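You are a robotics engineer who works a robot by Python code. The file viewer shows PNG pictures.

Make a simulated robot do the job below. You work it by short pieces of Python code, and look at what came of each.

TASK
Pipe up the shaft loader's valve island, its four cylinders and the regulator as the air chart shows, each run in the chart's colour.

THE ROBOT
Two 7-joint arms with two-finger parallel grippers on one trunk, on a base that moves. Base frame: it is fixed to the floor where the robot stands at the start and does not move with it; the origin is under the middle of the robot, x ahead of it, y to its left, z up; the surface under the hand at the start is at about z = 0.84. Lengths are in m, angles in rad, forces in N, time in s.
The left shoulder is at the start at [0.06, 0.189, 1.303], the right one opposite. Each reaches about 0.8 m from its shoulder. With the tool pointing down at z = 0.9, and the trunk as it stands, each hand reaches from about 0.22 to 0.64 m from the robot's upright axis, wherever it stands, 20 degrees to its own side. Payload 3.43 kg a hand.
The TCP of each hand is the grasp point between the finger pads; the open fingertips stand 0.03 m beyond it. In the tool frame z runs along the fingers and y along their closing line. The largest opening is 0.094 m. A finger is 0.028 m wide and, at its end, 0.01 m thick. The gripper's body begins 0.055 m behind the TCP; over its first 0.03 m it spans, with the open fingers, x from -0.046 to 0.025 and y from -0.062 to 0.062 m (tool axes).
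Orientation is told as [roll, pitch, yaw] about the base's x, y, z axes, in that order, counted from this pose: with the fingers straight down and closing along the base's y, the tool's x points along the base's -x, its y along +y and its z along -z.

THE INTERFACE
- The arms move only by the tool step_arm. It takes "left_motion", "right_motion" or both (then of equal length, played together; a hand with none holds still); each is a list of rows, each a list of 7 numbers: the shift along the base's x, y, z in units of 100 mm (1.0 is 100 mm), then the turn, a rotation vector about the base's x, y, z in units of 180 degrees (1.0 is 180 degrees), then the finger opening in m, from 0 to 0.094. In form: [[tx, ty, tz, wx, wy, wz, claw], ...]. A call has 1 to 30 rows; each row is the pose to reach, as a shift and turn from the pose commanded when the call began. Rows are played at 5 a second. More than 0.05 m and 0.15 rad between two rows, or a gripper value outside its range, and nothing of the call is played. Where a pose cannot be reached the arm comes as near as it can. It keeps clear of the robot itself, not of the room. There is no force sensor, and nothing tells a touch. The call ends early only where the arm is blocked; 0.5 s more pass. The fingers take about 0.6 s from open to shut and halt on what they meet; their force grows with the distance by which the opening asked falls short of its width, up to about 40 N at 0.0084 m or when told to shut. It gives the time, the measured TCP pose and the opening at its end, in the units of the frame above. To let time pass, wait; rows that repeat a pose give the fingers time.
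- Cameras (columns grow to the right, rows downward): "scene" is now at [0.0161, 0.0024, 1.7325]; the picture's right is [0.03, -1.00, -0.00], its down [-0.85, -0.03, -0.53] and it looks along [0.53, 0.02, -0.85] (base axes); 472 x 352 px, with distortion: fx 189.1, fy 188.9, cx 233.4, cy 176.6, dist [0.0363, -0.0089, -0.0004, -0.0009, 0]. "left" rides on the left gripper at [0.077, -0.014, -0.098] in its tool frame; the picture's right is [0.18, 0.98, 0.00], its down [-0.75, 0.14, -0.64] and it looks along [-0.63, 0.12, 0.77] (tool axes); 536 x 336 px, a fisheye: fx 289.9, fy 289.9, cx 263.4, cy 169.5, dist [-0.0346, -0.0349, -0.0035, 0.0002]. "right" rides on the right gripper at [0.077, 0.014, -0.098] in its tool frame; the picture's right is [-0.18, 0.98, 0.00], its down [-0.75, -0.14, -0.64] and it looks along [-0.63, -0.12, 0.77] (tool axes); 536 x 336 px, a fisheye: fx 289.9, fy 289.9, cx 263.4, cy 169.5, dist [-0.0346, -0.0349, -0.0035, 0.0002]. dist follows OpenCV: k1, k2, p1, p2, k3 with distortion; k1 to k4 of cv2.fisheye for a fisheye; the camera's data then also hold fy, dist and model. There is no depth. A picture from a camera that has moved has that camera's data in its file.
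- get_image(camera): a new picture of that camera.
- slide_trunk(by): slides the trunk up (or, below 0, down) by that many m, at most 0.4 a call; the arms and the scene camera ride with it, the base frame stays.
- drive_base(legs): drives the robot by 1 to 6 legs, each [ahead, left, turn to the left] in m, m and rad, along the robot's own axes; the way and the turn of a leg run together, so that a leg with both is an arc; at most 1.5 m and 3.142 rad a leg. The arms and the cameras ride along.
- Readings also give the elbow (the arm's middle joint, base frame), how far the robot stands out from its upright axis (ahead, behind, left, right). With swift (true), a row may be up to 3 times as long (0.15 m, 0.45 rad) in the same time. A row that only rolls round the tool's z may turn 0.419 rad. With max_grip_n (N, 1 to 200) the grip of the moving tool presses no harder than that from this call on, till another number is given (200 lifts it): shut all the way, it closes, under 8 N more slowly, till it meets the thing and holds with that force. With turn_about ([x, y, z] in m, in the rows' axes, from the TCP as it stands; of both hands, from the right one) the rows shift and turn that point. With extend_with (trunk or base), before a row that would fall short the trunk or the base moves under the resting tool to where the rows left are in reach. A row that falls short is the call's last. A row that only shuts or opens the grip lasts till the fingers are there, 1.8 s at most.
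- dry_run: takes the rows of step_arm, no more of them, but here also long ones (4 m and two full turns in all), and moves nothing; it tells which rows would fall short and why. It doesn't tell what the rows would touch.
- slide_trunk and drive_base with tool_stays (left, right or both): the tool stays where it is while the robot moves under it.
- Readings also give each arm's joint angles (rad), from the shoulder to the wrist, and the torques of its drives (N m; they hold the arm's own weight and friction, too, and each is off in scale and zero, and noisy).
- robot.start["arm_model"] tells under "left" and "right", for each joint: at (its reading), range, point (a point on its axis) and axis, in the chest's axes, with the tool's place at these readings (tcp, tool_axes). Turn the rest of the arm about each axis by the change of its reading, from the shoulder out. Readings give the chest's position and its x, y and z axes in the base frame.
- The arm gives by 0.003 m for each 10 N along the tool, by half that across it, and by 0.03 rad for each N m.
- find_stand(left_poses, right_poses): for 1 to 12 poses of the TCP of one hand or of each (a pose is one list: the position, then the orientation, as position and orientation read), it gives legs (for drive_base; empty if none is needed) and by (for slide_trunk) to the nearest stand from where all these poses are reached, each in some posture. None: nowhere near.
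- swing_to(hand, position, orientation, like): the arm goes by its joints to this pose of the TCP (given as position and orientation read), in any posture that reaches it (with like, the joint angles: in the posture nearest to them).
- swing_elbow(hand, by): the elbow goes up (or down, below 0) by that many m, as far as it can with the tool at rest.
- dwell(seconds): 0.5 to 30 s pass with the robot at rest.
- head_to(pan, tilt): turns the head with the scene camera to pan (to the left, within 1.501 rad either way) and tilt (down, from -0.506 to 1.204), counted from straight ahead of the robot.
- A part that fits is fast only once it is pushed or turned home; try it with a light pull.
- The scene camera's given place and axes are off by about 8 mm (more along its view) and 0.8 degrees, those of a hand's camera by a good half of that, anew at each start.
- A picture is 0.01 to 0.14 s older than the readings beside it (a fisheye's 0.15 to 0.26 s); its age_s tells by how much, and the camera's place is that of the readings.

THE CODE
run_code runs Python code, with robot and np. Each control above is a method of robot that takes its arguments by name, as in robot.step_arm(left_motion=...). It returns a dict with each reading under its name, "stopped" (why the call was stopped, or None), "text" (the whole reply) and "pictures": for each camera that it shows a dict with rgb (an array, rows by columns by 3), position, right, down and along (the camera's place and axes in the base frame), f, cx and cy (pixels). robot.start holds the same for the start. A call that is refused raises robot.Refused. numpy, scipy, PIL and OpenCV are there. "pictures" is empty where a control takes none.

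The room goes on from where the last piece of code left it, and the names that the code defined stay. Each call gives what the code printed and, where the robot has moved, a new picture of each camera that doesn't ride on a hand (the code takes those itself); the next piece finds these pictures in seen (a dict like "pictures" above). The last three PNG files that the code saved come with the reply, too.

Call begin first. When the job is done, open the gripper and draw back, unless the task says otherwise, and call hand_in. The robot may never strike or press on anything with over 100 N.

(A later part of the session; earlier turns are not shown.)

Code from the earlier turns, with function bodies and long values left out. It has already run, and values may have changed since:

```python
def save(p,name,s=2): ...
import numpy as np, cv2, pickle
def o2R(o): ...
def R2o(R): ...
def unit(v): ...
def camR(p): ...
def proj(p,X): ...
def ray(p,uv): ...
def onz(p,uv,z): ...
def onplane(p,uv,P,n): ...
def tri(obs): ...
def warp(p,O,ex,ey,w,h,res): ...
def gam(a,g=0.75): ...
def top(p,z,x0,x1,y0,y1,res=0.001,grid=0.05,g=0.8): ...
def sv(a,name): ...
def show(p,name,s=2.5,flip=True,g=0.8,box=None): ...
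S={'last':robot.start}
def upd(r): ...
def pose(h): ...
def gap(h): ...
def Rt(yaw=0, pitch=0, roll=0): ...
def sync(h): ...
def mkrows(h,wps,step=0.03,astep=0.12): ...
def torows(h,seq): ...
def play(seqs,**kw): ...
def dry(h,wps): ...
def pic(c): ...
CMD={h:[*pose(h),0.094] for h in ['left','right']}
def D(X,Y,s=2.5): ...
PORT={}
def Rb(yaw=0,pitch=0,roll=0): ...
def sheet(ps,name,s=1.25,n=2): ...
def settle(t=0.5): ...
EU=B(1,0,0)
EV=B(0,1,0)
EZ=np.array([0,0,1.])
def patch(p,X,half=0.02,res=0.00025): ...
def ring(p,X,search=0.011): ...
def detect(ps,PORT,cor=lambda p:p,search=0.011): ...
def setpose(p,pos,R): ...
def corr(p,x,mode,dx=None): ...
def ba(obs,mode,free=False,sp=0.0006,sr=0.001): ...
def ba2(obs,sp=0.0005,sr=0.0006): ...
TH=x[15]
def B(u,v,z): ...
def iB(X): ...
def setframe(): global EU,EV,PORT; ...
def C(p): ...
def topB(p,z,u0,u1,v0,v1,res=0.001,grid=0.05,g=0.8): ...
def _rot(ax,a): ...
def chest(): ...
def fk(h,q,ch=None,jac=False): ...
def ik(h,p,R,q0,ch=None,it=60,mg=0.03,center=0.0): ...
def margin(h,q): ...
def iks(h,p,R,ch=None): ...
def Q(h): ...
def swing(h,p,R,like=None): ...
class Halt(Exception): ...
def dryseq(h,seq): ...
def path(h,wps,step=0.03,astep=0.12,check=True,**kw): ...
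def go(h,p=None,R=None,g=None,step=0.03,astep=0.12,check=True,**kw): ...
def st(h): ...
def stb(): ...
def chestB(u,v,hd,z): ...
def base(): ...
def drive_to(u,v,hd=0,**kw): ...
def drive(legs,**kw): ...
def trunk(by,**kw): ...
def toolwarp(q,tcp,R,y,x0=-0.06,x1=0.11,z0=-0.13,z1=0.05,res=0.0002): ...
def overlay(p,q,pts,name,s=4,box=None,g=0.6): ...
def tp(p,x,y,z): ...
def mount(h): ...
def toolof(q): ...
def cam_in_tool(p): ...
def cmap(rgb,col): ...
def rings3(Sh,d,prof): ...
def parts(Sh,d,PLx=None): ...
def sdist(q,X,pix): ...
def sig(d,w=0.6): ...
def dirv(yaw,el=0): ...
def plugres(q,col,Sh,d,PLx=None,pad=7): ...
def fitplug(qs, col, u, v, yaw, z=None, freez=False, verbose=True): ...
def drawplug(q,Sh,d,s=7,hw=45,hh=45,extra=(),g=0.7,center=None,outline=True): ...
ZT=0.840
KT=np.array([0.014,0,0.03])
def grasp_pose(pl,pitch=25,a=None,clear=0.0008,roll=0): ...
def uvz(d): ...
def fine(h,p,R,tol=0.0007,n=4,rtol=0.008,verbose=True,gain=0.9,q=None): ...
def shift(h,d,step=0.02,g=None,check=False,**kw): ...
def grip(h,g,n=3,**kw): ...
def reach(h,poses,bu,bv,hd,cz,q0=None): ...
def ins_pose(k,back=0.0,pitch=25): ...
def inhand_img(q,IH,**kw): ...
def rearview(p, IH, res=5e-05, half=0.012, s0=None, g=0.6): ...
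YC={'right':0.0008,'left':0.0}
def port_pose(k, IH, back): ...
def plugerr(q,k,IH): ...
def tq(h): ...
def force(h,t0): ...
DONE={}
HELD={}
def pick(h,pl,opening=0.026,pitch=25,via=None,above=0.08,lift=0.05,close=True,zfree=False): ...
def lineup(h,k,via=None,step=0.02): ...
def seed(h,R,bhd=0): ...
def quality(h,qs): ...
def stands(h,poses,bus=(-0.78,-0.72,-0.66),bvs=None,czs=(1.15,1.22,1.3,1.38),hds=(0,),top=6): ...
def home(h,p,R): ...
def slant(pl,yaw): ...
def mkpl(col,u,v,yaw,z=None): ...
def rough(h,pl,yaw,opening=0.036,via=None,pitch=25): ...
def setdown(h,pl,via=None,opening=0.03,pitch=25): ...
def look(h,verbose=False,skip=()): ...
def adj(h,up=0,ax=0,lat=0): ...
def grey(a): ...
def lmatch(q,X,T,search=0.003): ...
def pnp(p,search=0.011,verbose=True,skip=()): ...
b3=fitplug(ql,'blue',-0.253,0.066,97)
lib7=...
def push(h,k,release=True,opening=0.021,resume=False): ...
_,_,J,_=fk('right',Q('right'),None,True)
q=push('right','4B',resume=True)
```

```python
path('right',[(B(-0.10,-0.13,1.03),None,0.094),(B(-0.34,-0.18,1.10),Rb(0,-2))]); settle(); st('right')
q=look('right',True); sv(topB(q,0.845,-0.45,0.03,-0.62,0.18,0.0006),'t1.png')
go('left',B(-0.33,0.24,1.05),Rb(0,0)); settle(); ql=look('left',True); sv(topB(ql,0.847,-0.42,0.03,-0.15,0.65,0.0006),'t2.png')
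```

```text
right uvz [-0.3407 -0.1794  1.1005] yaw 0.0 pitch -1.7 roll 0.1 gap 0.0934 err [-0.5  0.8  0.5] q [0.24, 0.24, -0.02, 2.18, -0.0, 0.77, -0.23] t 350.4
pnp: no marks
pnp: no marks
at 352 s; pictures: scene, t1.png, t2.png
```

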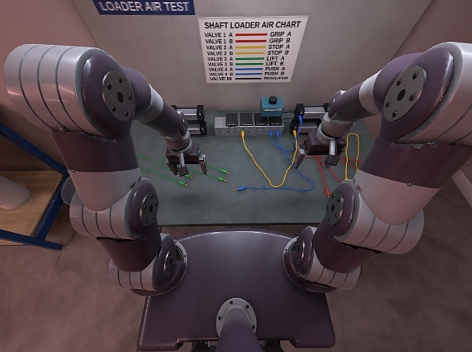

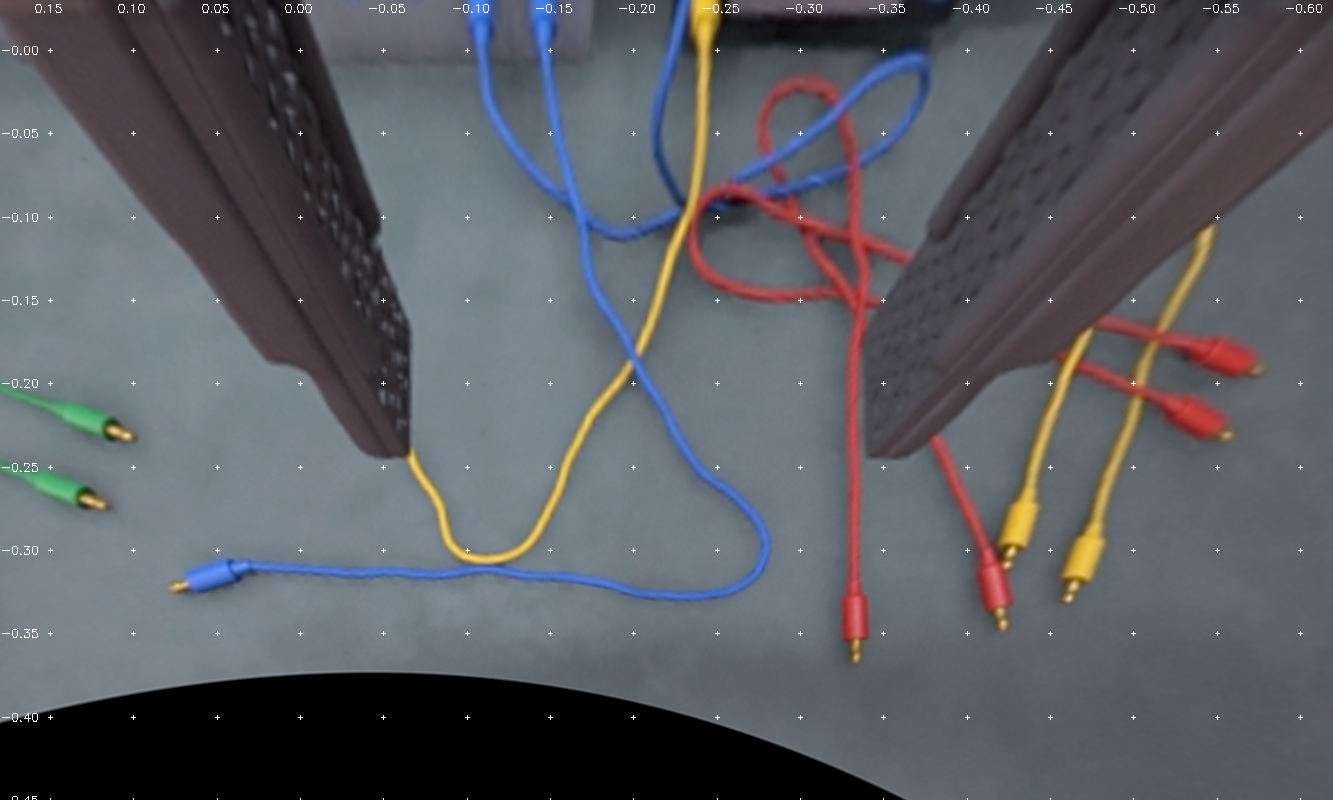

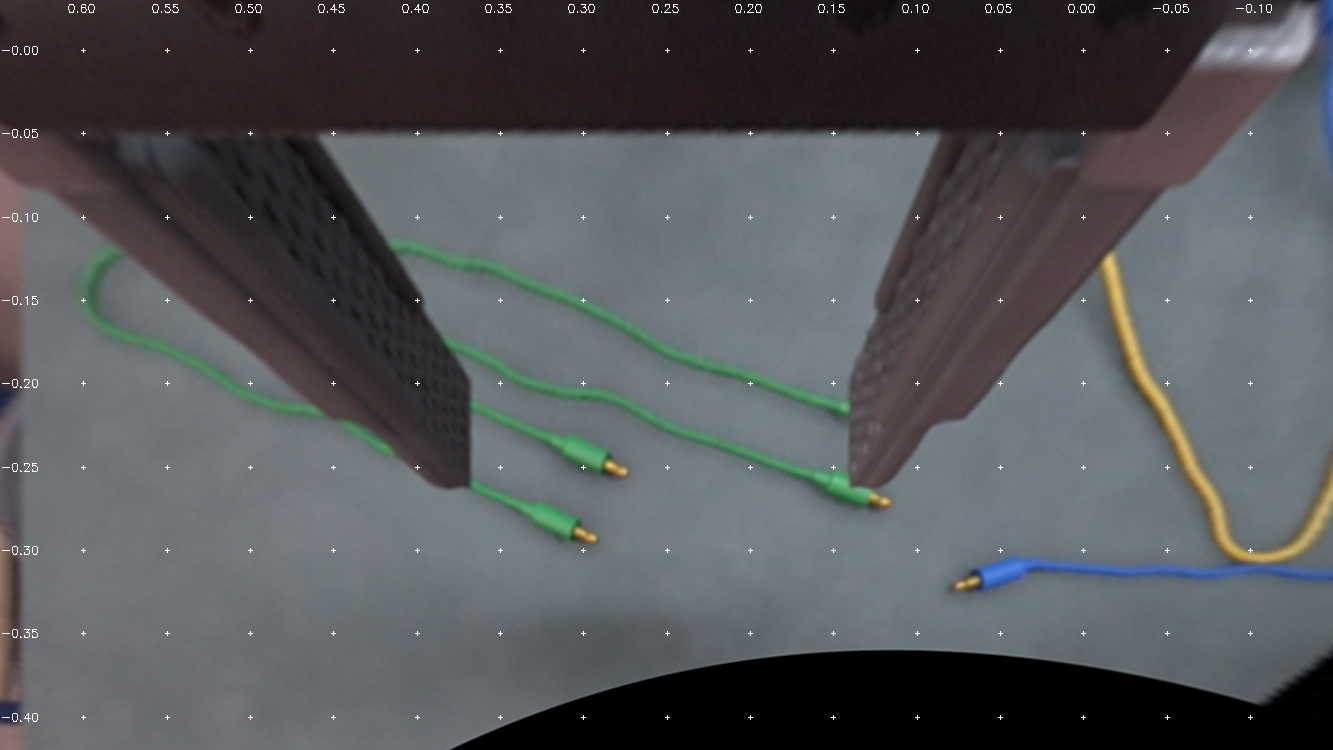

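```python
g1b=fitplug(ql,'green',-0.268,0.128,-108); g2a=fitplug(ql,'green',-0.249,0.287,-112); g2b=fitplug(ql,'green',-0.289,0.305,-110)
g1a=fitplug(q,'green',-0.226,0.113,-110)
for g in (g1a,g1b,g2a,g2b):
    gp=grasp_pose(g); print('--')
    o=stands('left',[gp,(gp[0]+EZ*0.08,gp[1])],bvs=(0.0,0.08,0.18,0.28),bus=(-0.64,-0.70),czs=(1.2,1.26,1.32),top=4)
for k in ('LA','3A','LB','3B'):
    print(k); o=stands('left',[ins_pose(k),ins_pose(k,0.05)],bvs=(-0.15,-0.05,0.08,0.18,0.28),bus=(-0.64,-0.70),czs=(1.18,1.24),top=4)
```

```text
green plug u -0.2680 v 0.1295 yaw -111.5 z 0.8470 el -0.0 rms 0.178
green plug u -0.2477 v 0.2876 yaw -114.8 z 0.8470 el -0.0 rms 0.118
green plug u -0.2875 v 0.3062 yaw -114.9 z 0.8470 el -0.0 rms 0.119
green plug u -0.2269 v 0.1157 yaw -110.4 z 0.8470 el -0.0 rms 0.144
--
m 0.37 u -0.64 v 0.18 hd 0 cz 1.26 [[-0.36, 1.04, 0.56, 1.19, 0.93, 0.55, -2.43], [-0.36, 0.83, 0.5, 1.4, 0.86, 0.59, -2.33]]
m 0.34 u -0.64 v 0.08 hd 0 cz 1.26 [[-0.12, 0.95, 0.67, 1.22, 0.86, 0.57, -2.6], [-0.12, 0.76, 0.57, 1.47, 0.79, 0.62, -2.52]]
m 0.34 u -0.64 v 0.28 hd 0 cz 1.26 [[-0.56, 1.2, 0.38, 1.07, 0.87, 0.58, -2.13], [-0.56, 0.97, 0.37, 1.25, 0.8, 0.62, -2.05]]
m 0.34 u -0.64 v 0.08 hd 0 cz 1.32 [[-0.12, 1.15, 0.68, 1.03, 0.87, 0.57, -2.62], [-0.12, 0.9, 0.65, 1.29, 0.85, 0.58, -2.59]]
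--
m 0.42 u -0.64 v 0.18 hd 0 cz 1.26 [[-0.36, 0.87, 0.81, 1.2, 1.05, 0.51, -2.58], [-0.36, 0.68, 0.67, 1.47, 0.97, 0.54, -2.48]]
m 0.40 u -0.64 v 0.28 hd 0 cz 1.26 [[-0.58, 1.04, 0.57, 1.16, 1.03, 0.5, -2.31], [-0.58, 0.83, 0.51, 1.36, 0.94, 0.54, -2.21]]
m 0.37 u -0.64 v 0.18 hd 0 cz 1.20 [[-0.36, 0.72, 0.71, 1.41, 0.99, 0.53, -2.52], [-0.36, 0.56, 0.55, 1.63, 0.86, 0.59, -2.36]]
m 0.37 u -0.64 v 0.28 hd 0 cz 1.20 [[-0.58, 0.88, 0.53, 1.32, 0.97, 0.53, -2.24], [-0.58, 0.7, 0.44, 1.48, 0.83, 0.59, -2.09]]
--
m 0.36 u -0.64 v 0.28 hd 0 cz 1.26 [[-0.2, 0.92, 0.72, 1.22, 0.88, 0.56, -2.62], [-0.2, 0.73, 0.6, 1.48, 0.81, 0.6, -2.54]]
m 0.33 u -0.64 v 0.28 hd 0 cz 1.32 [[-0.2, 1.12, 0.74, 1.02, 0.89, 0.56, -2.64], [-0.2, 0.87, 0.7, 1.29, 0.87, 0.57, -2.61]]
m 0.30 u -0.64 v 0.28 hd 0 cz 1.20 [[-0.2, 0.77, 0.63, 1.42, 0.83, 0.59, -2.57], [-0.2, 0.61, 0.48, 1.64, 0.73, 0.66, -2.45]]
m 0.28 u -0.64 v 0.18 hd 0 cz 1.26 [[0.06, 0.88, 0.79, 1.2, 0.71, 0.61, -2.72], [0.06, 0.71, 0.62, 1.5, 0.67, 0.64, -2.67]]
--
m 0.34 u -0.70 v 0.28 hd 0 cz 1.32 [[-0.15, 1.19, 0.61, 1.04, 0.82, 0.59, -2.61], [-0.15, 0.94, 0.59, 1.29, 0.79, 0.61, -2.58]]
m 0.33 u -0.64 v 0.28 hd 0 cz 1.20 [[-0.17, 0.57, 0.92, 1.41, 0.89, 0.55, -2.67], [-0.17, 0.46, 0.63, 1.72, 0.8, 0.6, -2.57]]
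m 0.32 u -0.70 v 0.28 hd 0 cz 1.26 [[-0.15, 1.0, 0.61, 1.23, 0.8, 0.6, -2.6], [-0.15, 0.8, 0.51, 1.46, 0.74, 0.64, -2.52]]
m 0.30 u -0.64 v 0.28 hd 0 cz 1.26 [[-0.17, 0.71, 1.07, 1.14, 0.91, 0.54, -2.7], [-0.17, 0.54, 0.85, 1.5, 0.88, 0.56, -2.65]]
LA
m 0.31 u -0.64 v 0.28 hd 0 cz 1.18 [[-0.46, 1.08, 0.28, 0.97, -0.45, 0.45, 0.83], [-0.51, 0.88, 0.46, 1.14, -0.66, 0.34, 1.1]]
m 0.26 u -0.64 v -0.15 hd 0 cz 1.18 [[0.4, 1.01, 0.33, 1.05, 0.46, 0.38, -0.79], [0.44, 0.81, 0.53, 1.19, 0.71, 0.28, -1.1]]
m 0.25 u -0.64 v 0.28 hd 0 cz 1.24 [[-0.46, 1.25, 0.27, 0.86, -0.49, 0.41, 0.88], [-0.51, 1.02, 0.53, 0.98, -0.76, 0.31, 1.2]]
m 0.25 u -0.70 v -0.05 hd 0 cz 1.18 [[0.18, 1.15, 0.23, 0.89, 0.18, 0.44, -0.32], [0.2, 0.94, 0.37, 1.16, 0.33, 0.26, -0.5]]
3A
m 0.24 u -0.64 v -0.05 hd 0 cz 1.18 [[-0.37, 0.99, 0.34, 1.08, -0.46, 0.35, 0.77], [-0.41, 0.78, 0.56, 1.21, -0.73, 0.25, 1.09]]
m 0.23 u -0.70 v -0.15 hd 0 cz 1.18 [[-0.15, 1.14, 0.24, 0.91, -0.15, 0.43, 0.28], [-0.17, 0.93, 0.37, 1.17, -0.29, 0.24, 0.44]]
m 0.22 u -0.64 v -0.05 hd 0 cz 1.24 [[-0.37, 1.14, 0.36, 0.96, -0.54, 0.3, 0.85], [-0.41, 0.89, 0.7, 0.99, -0.83, 0.23, 1.19]]
m 0.20 u -0.70 v -0.05 hd 0 cz 1.18 [[-0.33, 1.28, 0.14, 0.75, -0.26, 0.57, 0.52], [-0.36, 1.03, 0.31, 1.04, -0.42, 0.38, 0.72]]
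LB
m 0.30 u -0.64 v -0.05 hd 0 cz 1.18 [[0.45, 1.07, 0.29, 0.99, 0.45, 0.44, -0.83], [0.5, 0.87, 0.47, 1.15, 0.67, 0.33, -1.1]]
m 0.26 u -0.64 v -0.05 hd 0 cz 1.24 [[0.45, 1.23, 0.29, 0.88, 0.5, 0.39, -0.88], [0.5, 1.0, 0.55, 0.99, 0.77, 0.29, -1.21]]
m 0.25 u -0.70 v 0.28 hd 0 cz 1.18 [[-0.19, 1.16, 0.23, 0.88, -0.19, 0.45, 0.35], [-0.21, 0.95, 0.36, 1.15, -0.35, 0.27, 0.53]]
m 0.25 u -0.70 v 0.08 hd 0 cz 1.18 [[0.18, 1.15, 0.23, 0.89, 0.18, 0.44, -0.32], [0.2, 0.94, 0.37, 1.16, 0.33, 0.26, -0.5]]
3B
m 0.29 u -0.64 v -0.05 hd 0 cz 1.18 [[-0.43, 1.05, 0.31, 1.01, -0.45, 0.41, 0.81], [-0.47, 0.84, 0.5, 1.17, -0.69, 0.31, 1.1]]
m 0.26 u -0.70 v -0.15 hd 0 cz 1.18 [[-0.21, 1.17, 0.22, 0.87, -0.2, 0.46, 0.37], [-0.23, 0.96, 0.35, 1.14, -0.36, 0.28, 0.56]]
m 0.26 u -0.64 v -0.05 hd 0 cz 1.24 [[-0.43, 1.21, 0.31, 0.9, -0.51, 0.37, 0.88], [-0.47, 0.97, 0.59, 0.99, -0.79, 0.27, 1.21]]
m 0.21 u -0.70 v -0.15 hd 0 cz 1.24 [[-0.21, 1.35, 0.19, 0.77, -0.22, 0.42, 0.39], [-0.23, 1.11, 0.38, 1.02, -0.45, 0.23, 0.66]]
at 352 s; pictures: none, as the robot has not moved
```

```python
def stand(u,v,cz,stay=None,hd=0):
    kw={} if stay is None else dict(tool_stays=stay)
    dz=cz-chest()[0][2]
    if dz>0.015: trunk(dz,tool_stays='both')
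    b=base(); c=iB([b[0],b[1],0])
    if np.hypot(c[0]-u,c[1]-v)>0.012 or abs(np.degrees(b[2]-TH)-hd)>2: drive_to(u,v,hd,**kw)
    dz=cz-chest()[0][2]
    if dz<-0.015: trunk(dz,tool_stays='both')
stand(-0.64,0.18,1.25)
q=pick('left',g1a,opening=0.028,via=[(B(-0.24,0.2,1.0),Rb(-55,10))]); st('left')
```

```text
base uv [-0.638  0.181] heading 0.0 chest z 1.2469 stands out [0.418, 0.261, 0.261, 0.326]
green plug u -0.2263 v 0.1130 yaw -111.1 z 0.8470 el 0.0 rms 0.061
green plug u -0.2253 v 0.1132 yaw -110.9 z 0.8470 el -0.0 rms 0.073
green plug u -0.2260 v 0.1130 yaw -111.0 z 0.8470 el -0.0 rms 0.065
in tool before closing [-14.4  -0.7  37. ] [-0.905 -0.001  0.424]
gap 0.0122
gap 0.0122
left uvz [-0.2157  0.1381  0.9245] yaw -110.8 pitch 25.2 roll -0.1 gap 0.0122 err [-0.9 -0.4  1.4] q [-0.36, 0.85, 0.55, 1.33, 0.87, 0.59, -2.35] t 368.9
at 369 s; pictures: scene, pick.png
```

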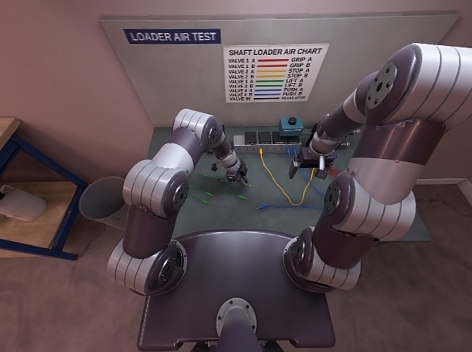

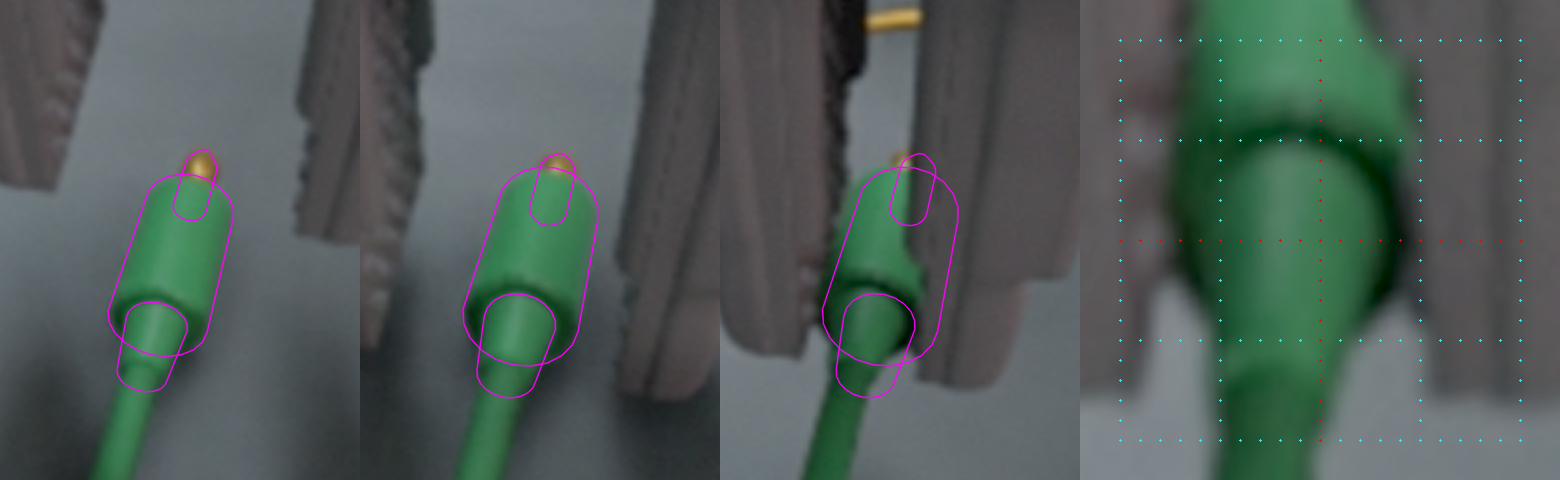

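```python
YC['left']=0.0016; HELD['left']['Sh'][1]=YC['left']; adj('left',0.3,0)
path('left',[(B(-0.19,0.2,0.96),Rb(-50,12)),(B(-0.14,0.235,0.95),Rb(0,12))],step=0.02,astep=0.1)
stand(-0.70,0.08,1.18,'left'); st('left')
q=lineup('left','LA')
q=push('left','LA'); show(q,'l.png')
```

```text
base uv [-0.701  0.078] heading 0.0 chest z 1.2464 stands out [0.594, 0.247, 0.265, 0.326]
left uvz [-0.1377  0.2349  0.9501] yaw -0.1 pitch 12.0 roll 0.2 gap 0.0122 err [0. 0. 0.] q [-0.07, 0.94, -0.07, 1.65, -0.04, 0.41, 0.11] t 378.5
left uvz [-0.0447  0.2343  0.9057] yaw 0.0 pitch 25.2 roll -0.1 gap 0.0122 err [ 1.3  0.  -0.2] q [-0.07, 1.2, -0.08, 1.33, -0.11, 0.25, 0.17] t 384.5
lined up LA [-3.  -0.4 -0.5] rings 8
  cmd -14.0 shoulder [-14.7   0.1  -0.7] F [-0.4  0.1  0.5] gap 0.0122 marks 8
  cmd -11.0 shoulder [-12.1   0.2   0.8] F [ 0.9 -1.4  0.9] gap 0.0122 marks 8
  cmd -7.0 shoulder [-9.8  0.2  0.8] F [ 3.9 -1.  -0.3] gap 0.0122 marks 8
  cmd -3.0 shoulder [-6.1  0.2  0.8] F [ 8.  -0.8 -0.7] gap 0.0122 marks 8
  cmd 0.0 shoulder [-4.5  0.2  0.6] F [11.8 -0.8 -1.2] gap 0.0121 marks 8
  cmd 3.0 shoulder [-0.9  0.2  0.3] F [ 9.3 -0.5 -0.3] gap 0.0121 marks 8
  cmd 5.5 shoulder [0.5 0.2 0.2] F [12.3 -0.6 -1.5] gap 0.0121 marks 7
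  cmd -1.5 shoulder [0.5 0.2 0.2] F [-5.4 -0.5  3. ] gap 0.0121 marks 7
  light pull: moved 0.0 mm
at 398 s; pictures: scene, push.png, l.png
```

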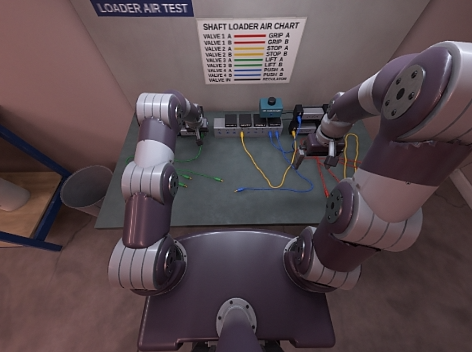

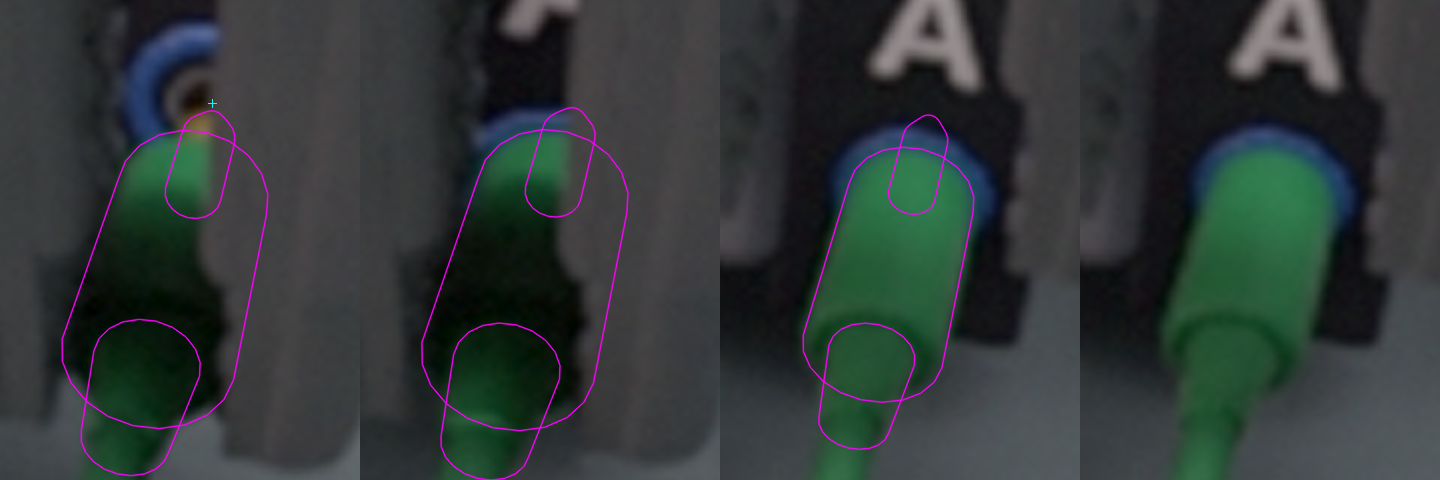

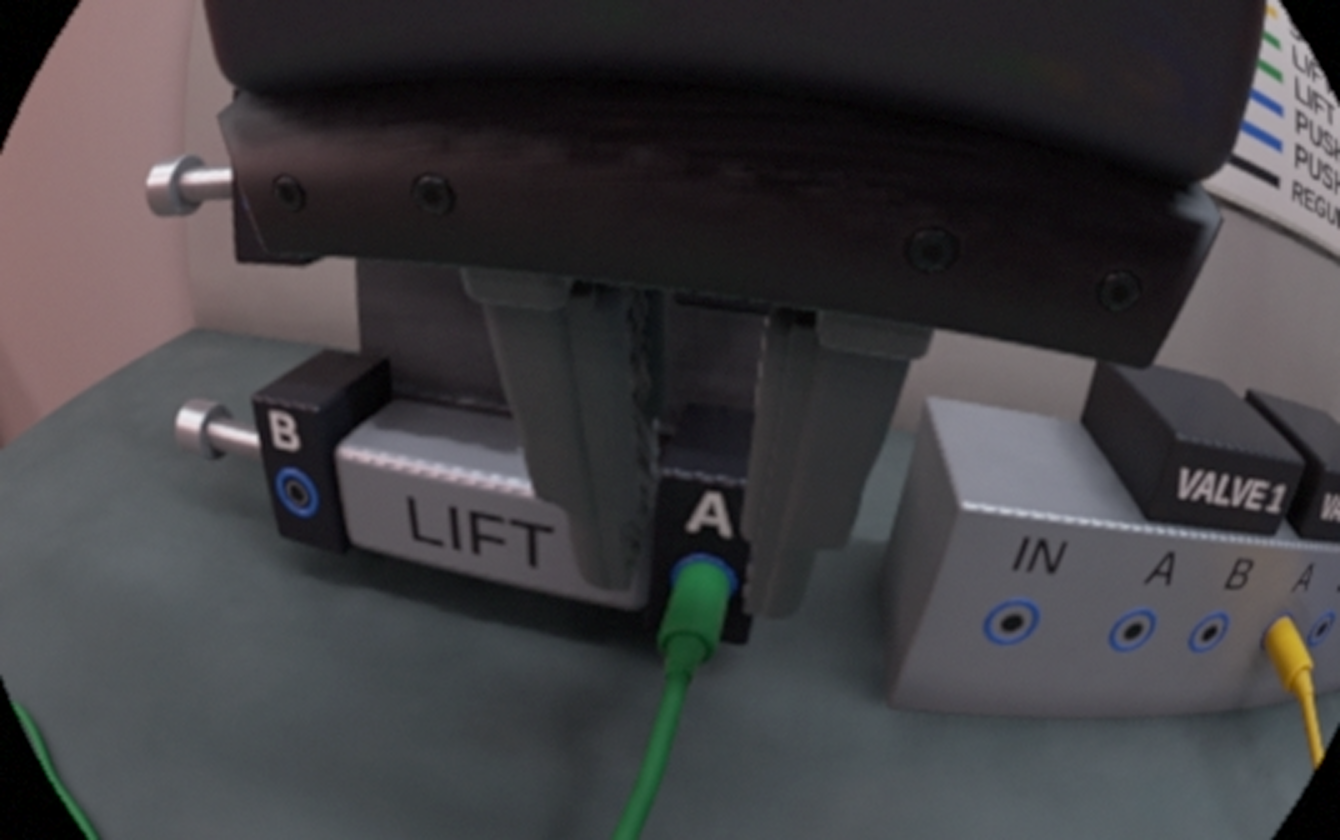

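```python
def survey(h,u,v,z=1.08,u0=-0.45,v0=None,v1=None,name='t1.png',via=None):
    c=iB(CMD[h][0])
    if via is None: via=[(B(c[0]-0.04,c[1],max(1.03,c[2]+0.03)),None,0.094)] if c[0]>-0.15 else []
    path(h,via+[(B(u,v,z),Rb(0,0),0.094)]); settle(); q=look(h)
    sv(topB(q,0.847,u0,0.03,v-0.4 if v0 is None else v0,v+0.4 if v1 is None else v1,0.0006),name); return q
ql=survey('left',-0.34,0.24,1.06)
```

```text
at 401 s; pictures: scene, t1.png
```

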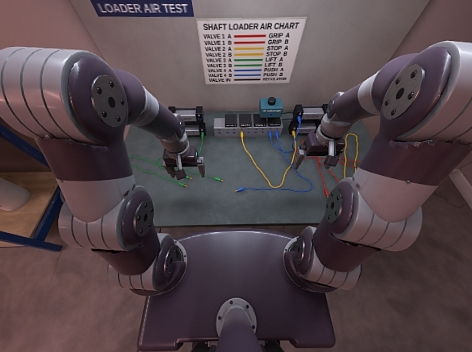

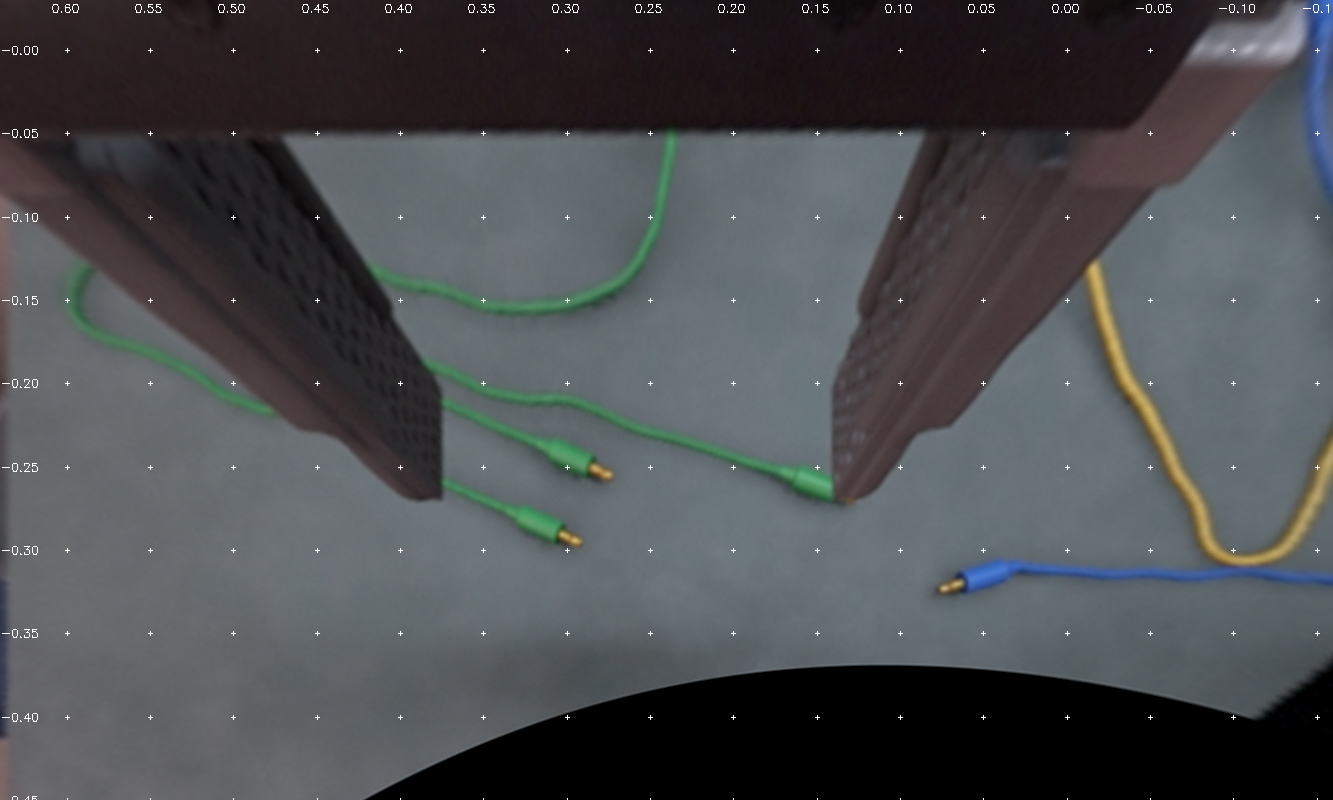

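```python
stand(-0.66,0.14,1.25)
g1b=mkpl('green',-0.266,0.141,-110)
q=pick('left',g1b,opening=0.03,via=[(B(-0.27,0.22,1.0),Rb(-55,10))]); st('left')
```

```text
base uv [-0.658  0.145] heading -0.4 chest z 1.2477 stands out [0.418, 0.264, 0.264, 0.325]
green plug u -0.2620 v 0.1393 yaw -110.8 z 0.8470 el 0.0 rms 0.059
green plug u -0.2613 v 0.1390 yaw -110.6 z 0.8470 el -0.0 rms 0.074
green plug u -0.2619 v 0.1401 yaw -110.7 z 0.8470 el -0.0 rms 0.071
in tool before closing [-13.4  -0.2  35.6] [-0.906  0.     0.422]
gap 0.0121
gap 0.0121
left uvz [-0.2522  0.1653  0.9238] yaw -110.6 pitch 25.0 roll -0.2 gap 0.0121 err [ 0.   0.5 -0.4] q [-0.22, 0.6, 0.96, 1.19, 0.81, 0.62, -2.43] t 418.3
at 418 s; pictures: scene, pick.png
```

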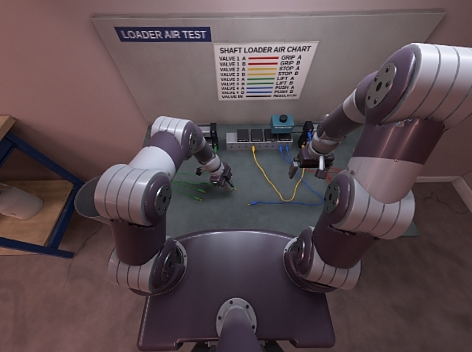

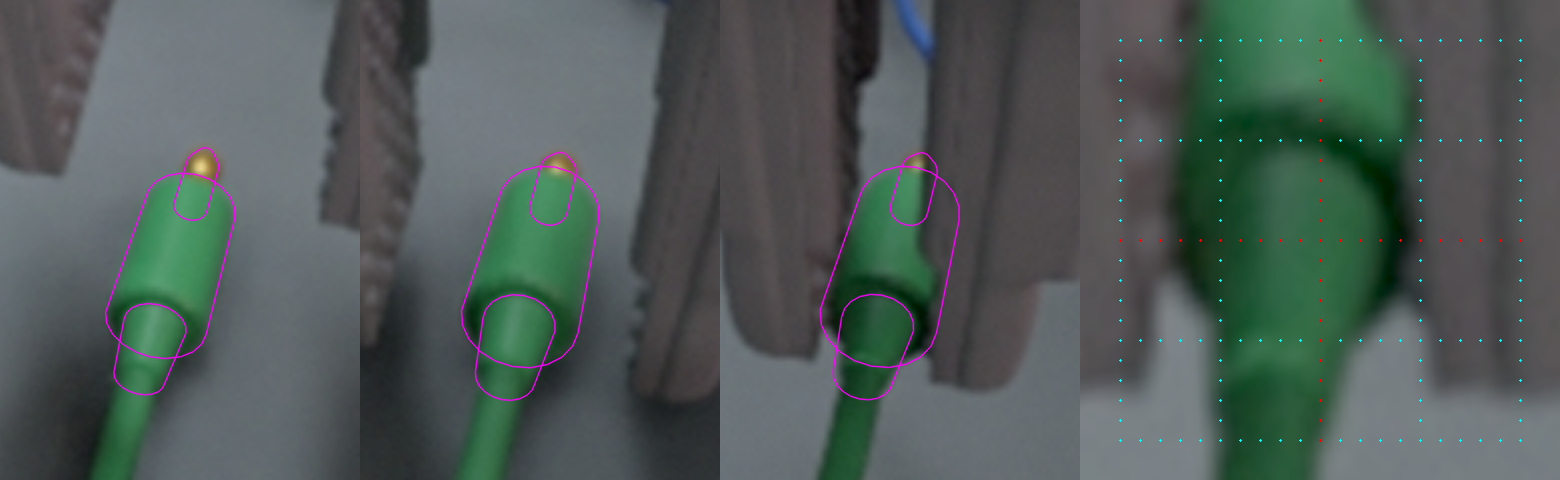

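```python
path('left',[(B(-0.22,0.13,0.96),Rb(-50,12)),(B(-0.17,0.04,0.95),Rb(0,12))],step=0.02,astep=0.1)
stand(-0.69,-0.14,1.18,'left'); st('left'); st('right')
q=lineup('left','3A',via=[(B(-0.12,-0.035,0.95),Rb(0,18))])
q=push('left','3A'); show(q,'l.png')
```

```text
base uv [-0.685 -0.143] heading 0.5 chest z 1.249 stands out [0.552, 0.26, 0.256, 0.325]
left uvz [-0.1688  0.0476  0.9502] yaw 0.2 pitch 12.1 roll 0.1 gap 0.0121 err [0. 0. 0.] q [-0.02, 0.77, 0.11, 1.76, -0.01, 0.29, 0.02] t 430.9
right uvz [-0.3224 -0.397   1.1005] yaw 0.5 pitch -1.9 roll 0.3 gap 0.0934 err [0. 0. 0.] q [0.24, 0.26, -0.04, 2.19, -0.01, 0.76, -0.23] t 430.9
left uvz [-0.0458 -0.0414  0.9066] yaw -0.0 pitch 25.2 roll 0.2 gap 0.0121 err [-2.3 -1.1 -0.6] q [-0.2, 1.13, 0.05, 1.27, -0.32, 0.27, 0.47] t 438.8
lined up 3A [-3.8  0.2  0.3] rings 9
  cmd -14.8 shoulder [-14.8   0.2   0.1] F [-0.   0.1 -0. ] gap 0.0121 marks 9
  cmd -11.8 shoulder [-11.9   0.    0. ] F [ 1.  -1.1  0.2] gap 0.0121 marks 9
  cmd -7.8 shoulder [-9.8  0.1 -0.1] F [ 3.7 -1.1 -0.5] gap 0.0121 marks 9
  cmd -3.8 shoulder [-5.9  0.1 -0.2] F [ 6.  -1.2 -0.5] gap 0.0121 marks 10
  cmd -0.8 shoulder [-4.4  0.1 -0.3] F [ 8.1 -1.1 -1. ] gap 0.0121 marks 10
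  cmd 2.2 shoulder [-2.4  0.2 -0.1] F [10.9  0.1 -0.6] gap 0.0121 marks 10
  cmd 5.2 shoulder [ 2.1  0.1 -0.1] F [ 8.6 -0.8 -0.9] gap 0.0121 marks 11
  cmd 7.7 shoulder [ 2.1  0.1 -0.1] F [12.3 -0.4 -1.3] gap 0.0121 marks 11
  cmd 0.1 shoulder [ 1.9  0.1 -0. ] F [-5.1 -1.   2.3] gap 0.0121 marks 11
  light pull: moved -0.2 mm
at 453 s; pictures: scene, push.png, l.png
```

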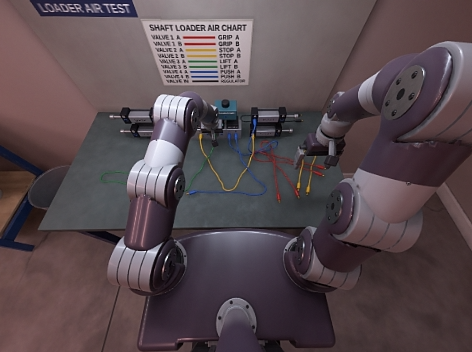

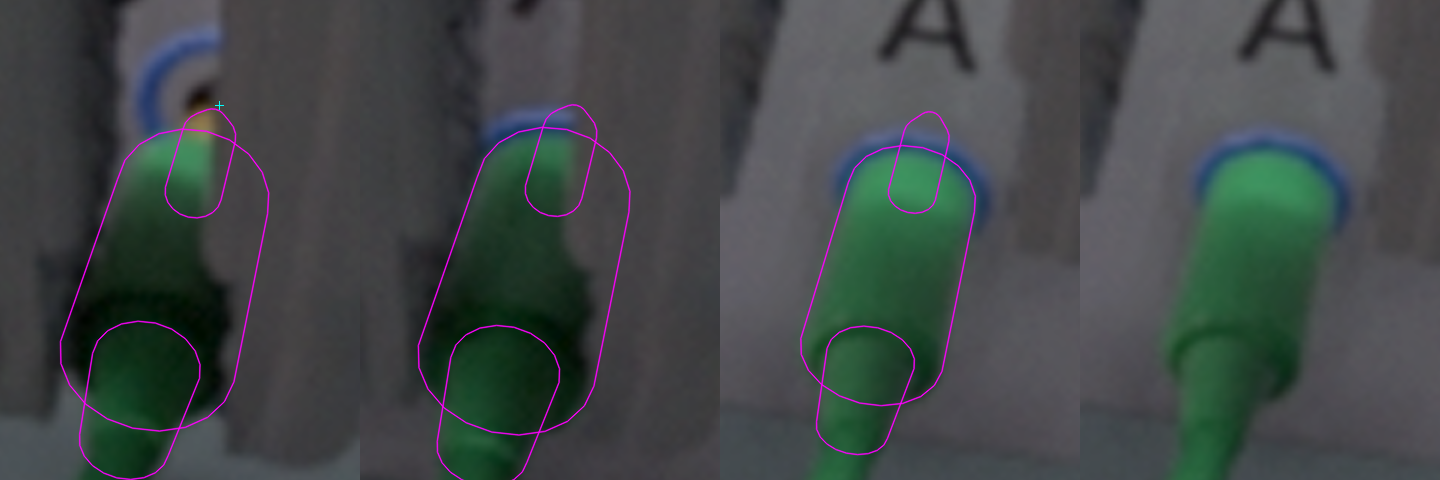

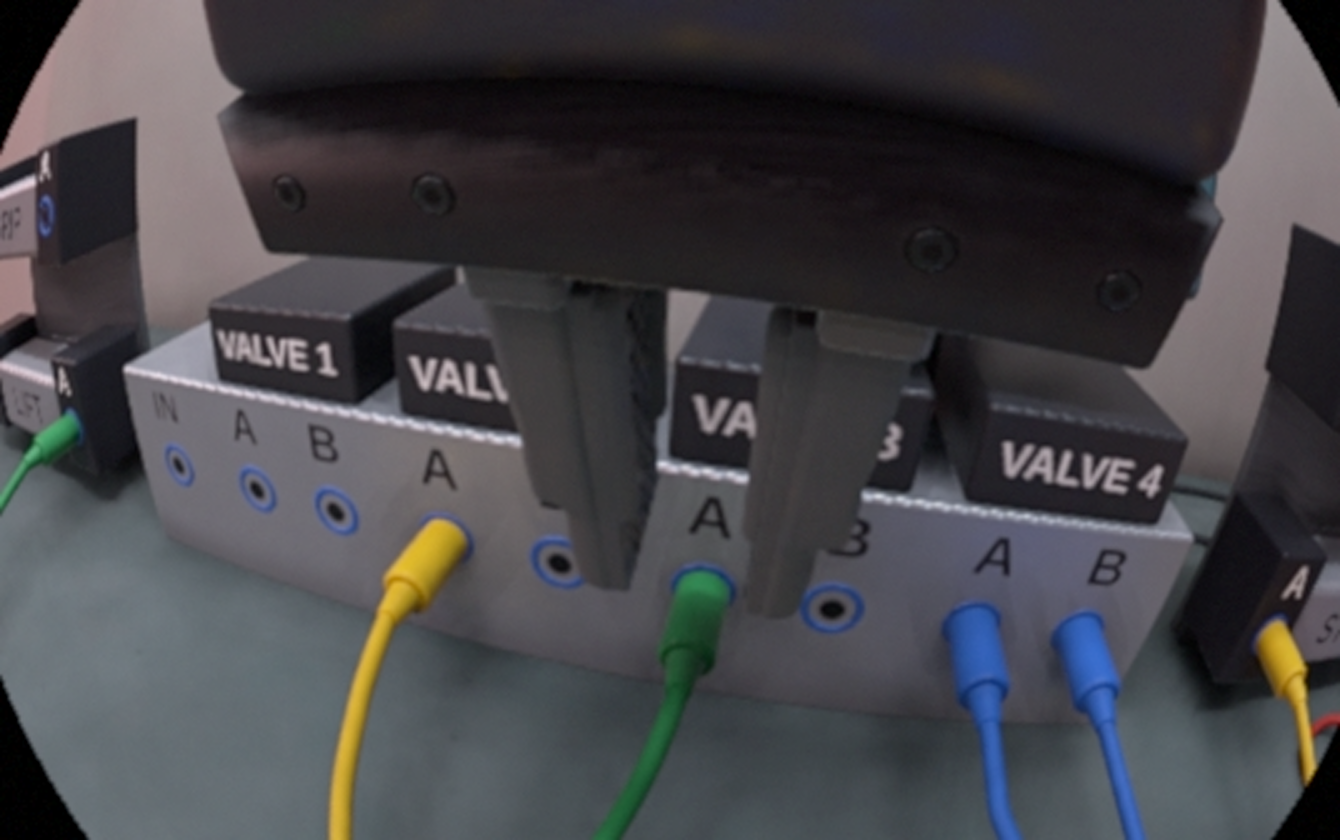

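```python
path('left',[(B(-0.10,-0.03,1.03),None,0.094),(B(-0.32,0.05,1.06),Rb(0,0))])
stand(-0.66,0.26,1.25)
ql=survey('left',-0.34,0.30,1.06)
```

```text
base uv [-0.66   0.263] heading 0.0 chest z 1.2478 stands out [0.418, 0.258, 0.253, 0.327]
at 463 s; pictures: scene, t1.png
```

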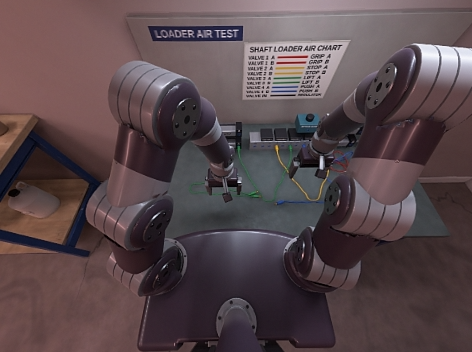

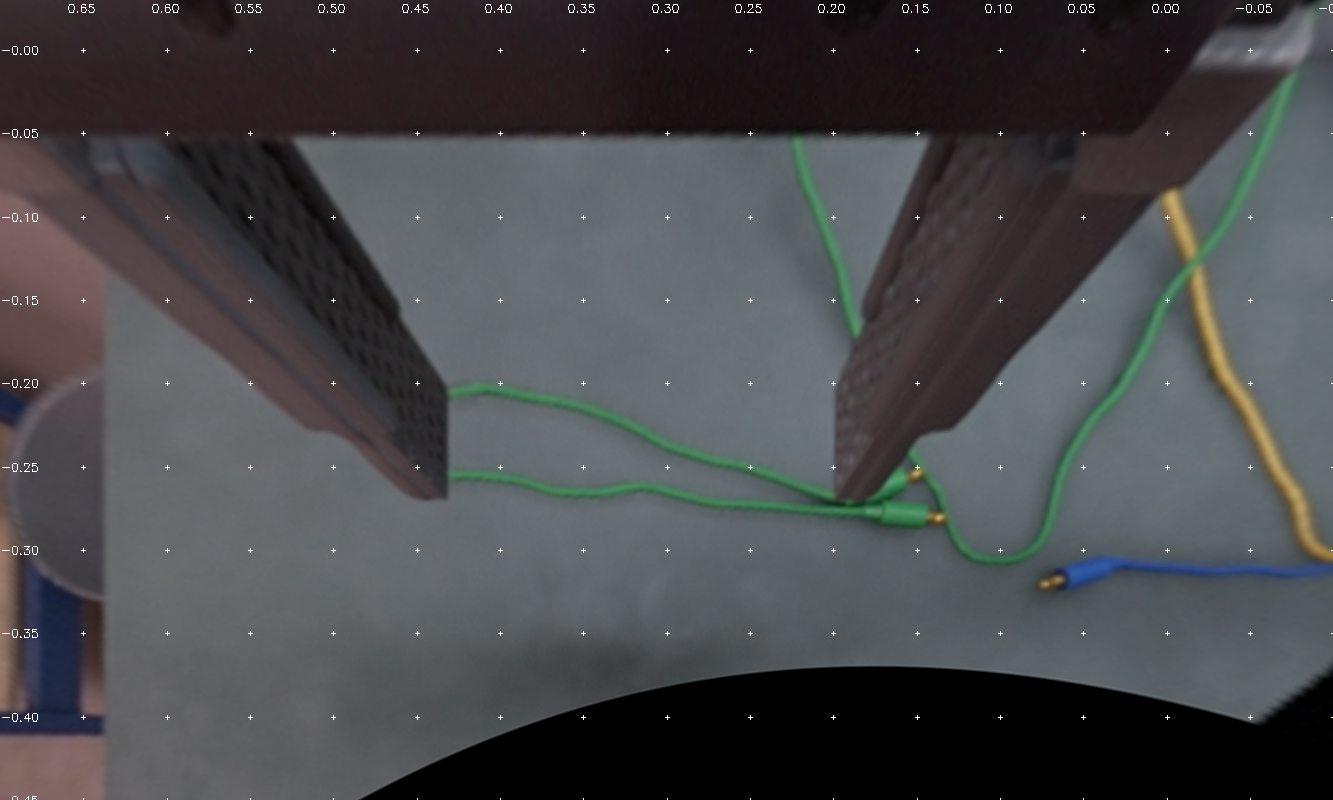

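```python
go('left',B(-0.275,0.19,0.94),Rb(-88,20),0.07); settle(); ql=look('left'); show(ql,'l.png')
sv(topB(ql,0.847,-0.34,-0.2,0.06,0.26,0.0002,0.01),'t1.png')
```

```text
at 467 s; pictures: scene, l.png, t1.png
```

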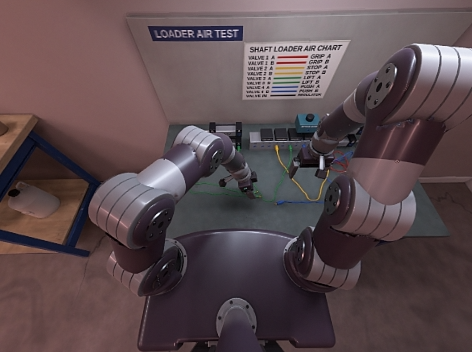

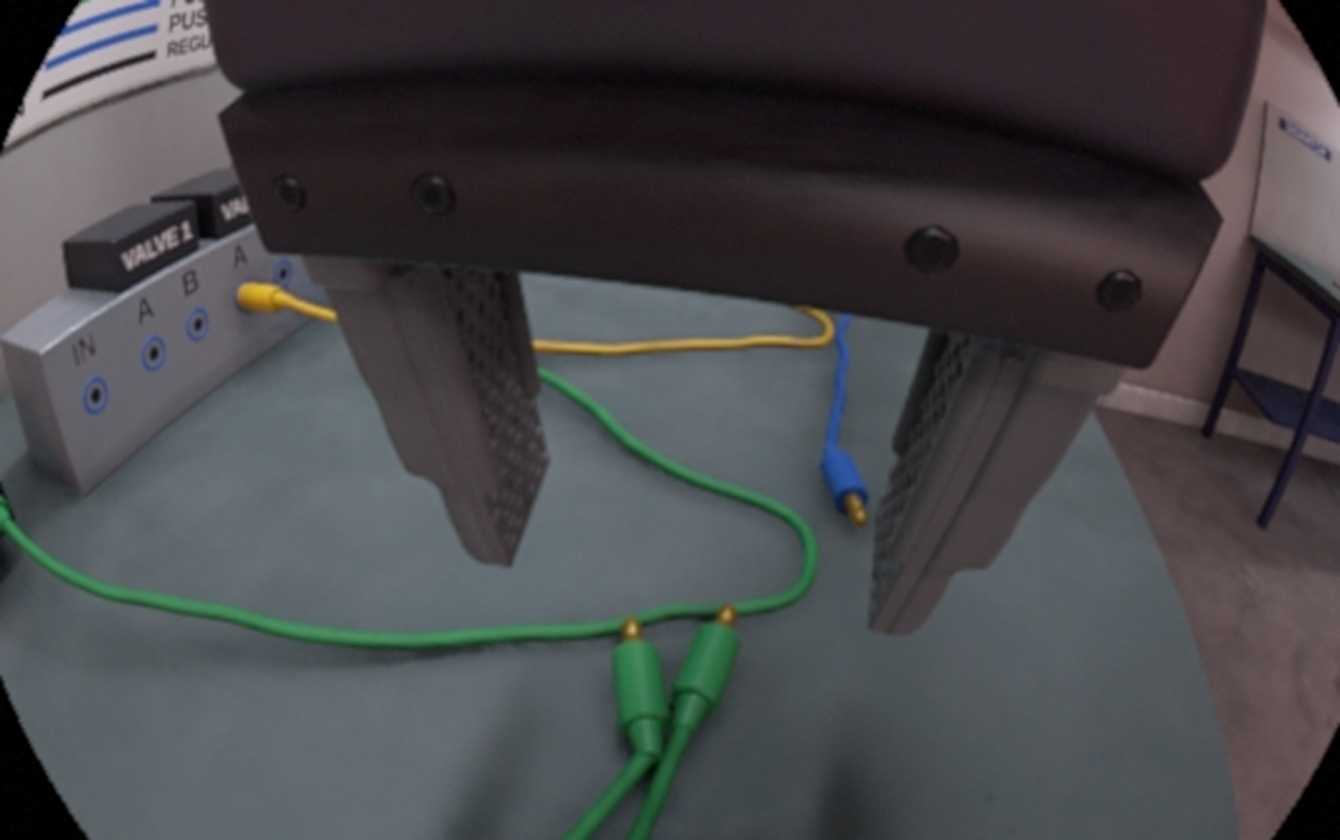

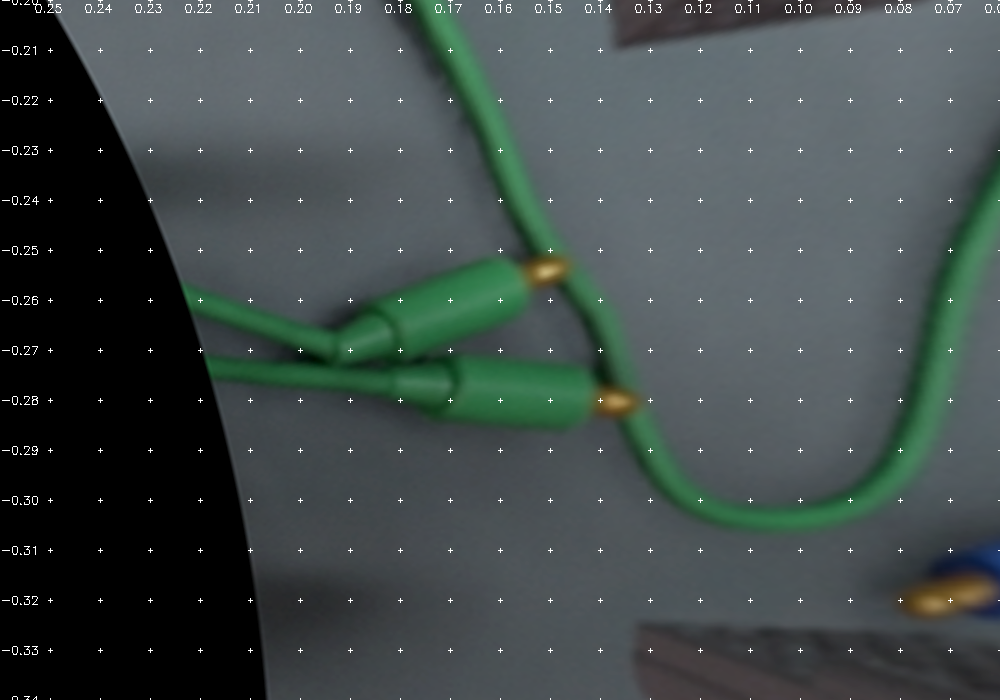

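```python
R=Rb(-90,25); K=B(-0.2725,0.256,ZT+0.0008); T=K-R@KT
path('left',[(T+EZ*0.05,R,0.012),(T+EZ*0.015,R)]); settle(); q=fine('left',T+EZ*0.012,R,tol=0.001,n=1)
sv(topB(q,0.8425,-0.32,-0.2,0.16,0.32,0.0002,0.01),'t1.png'); show(q,'l.png')
```

```text
fine 0 err mm [ 2.  -1.1 -2.6] mrad [ 2. -2. -4.] rings 2
 fine 1 err mm [-0.1 -0.3 -0.5] mrad [ 0. -4.  6.] rings 2
at 470 s; pictures: scene, t1.png, l.png
```

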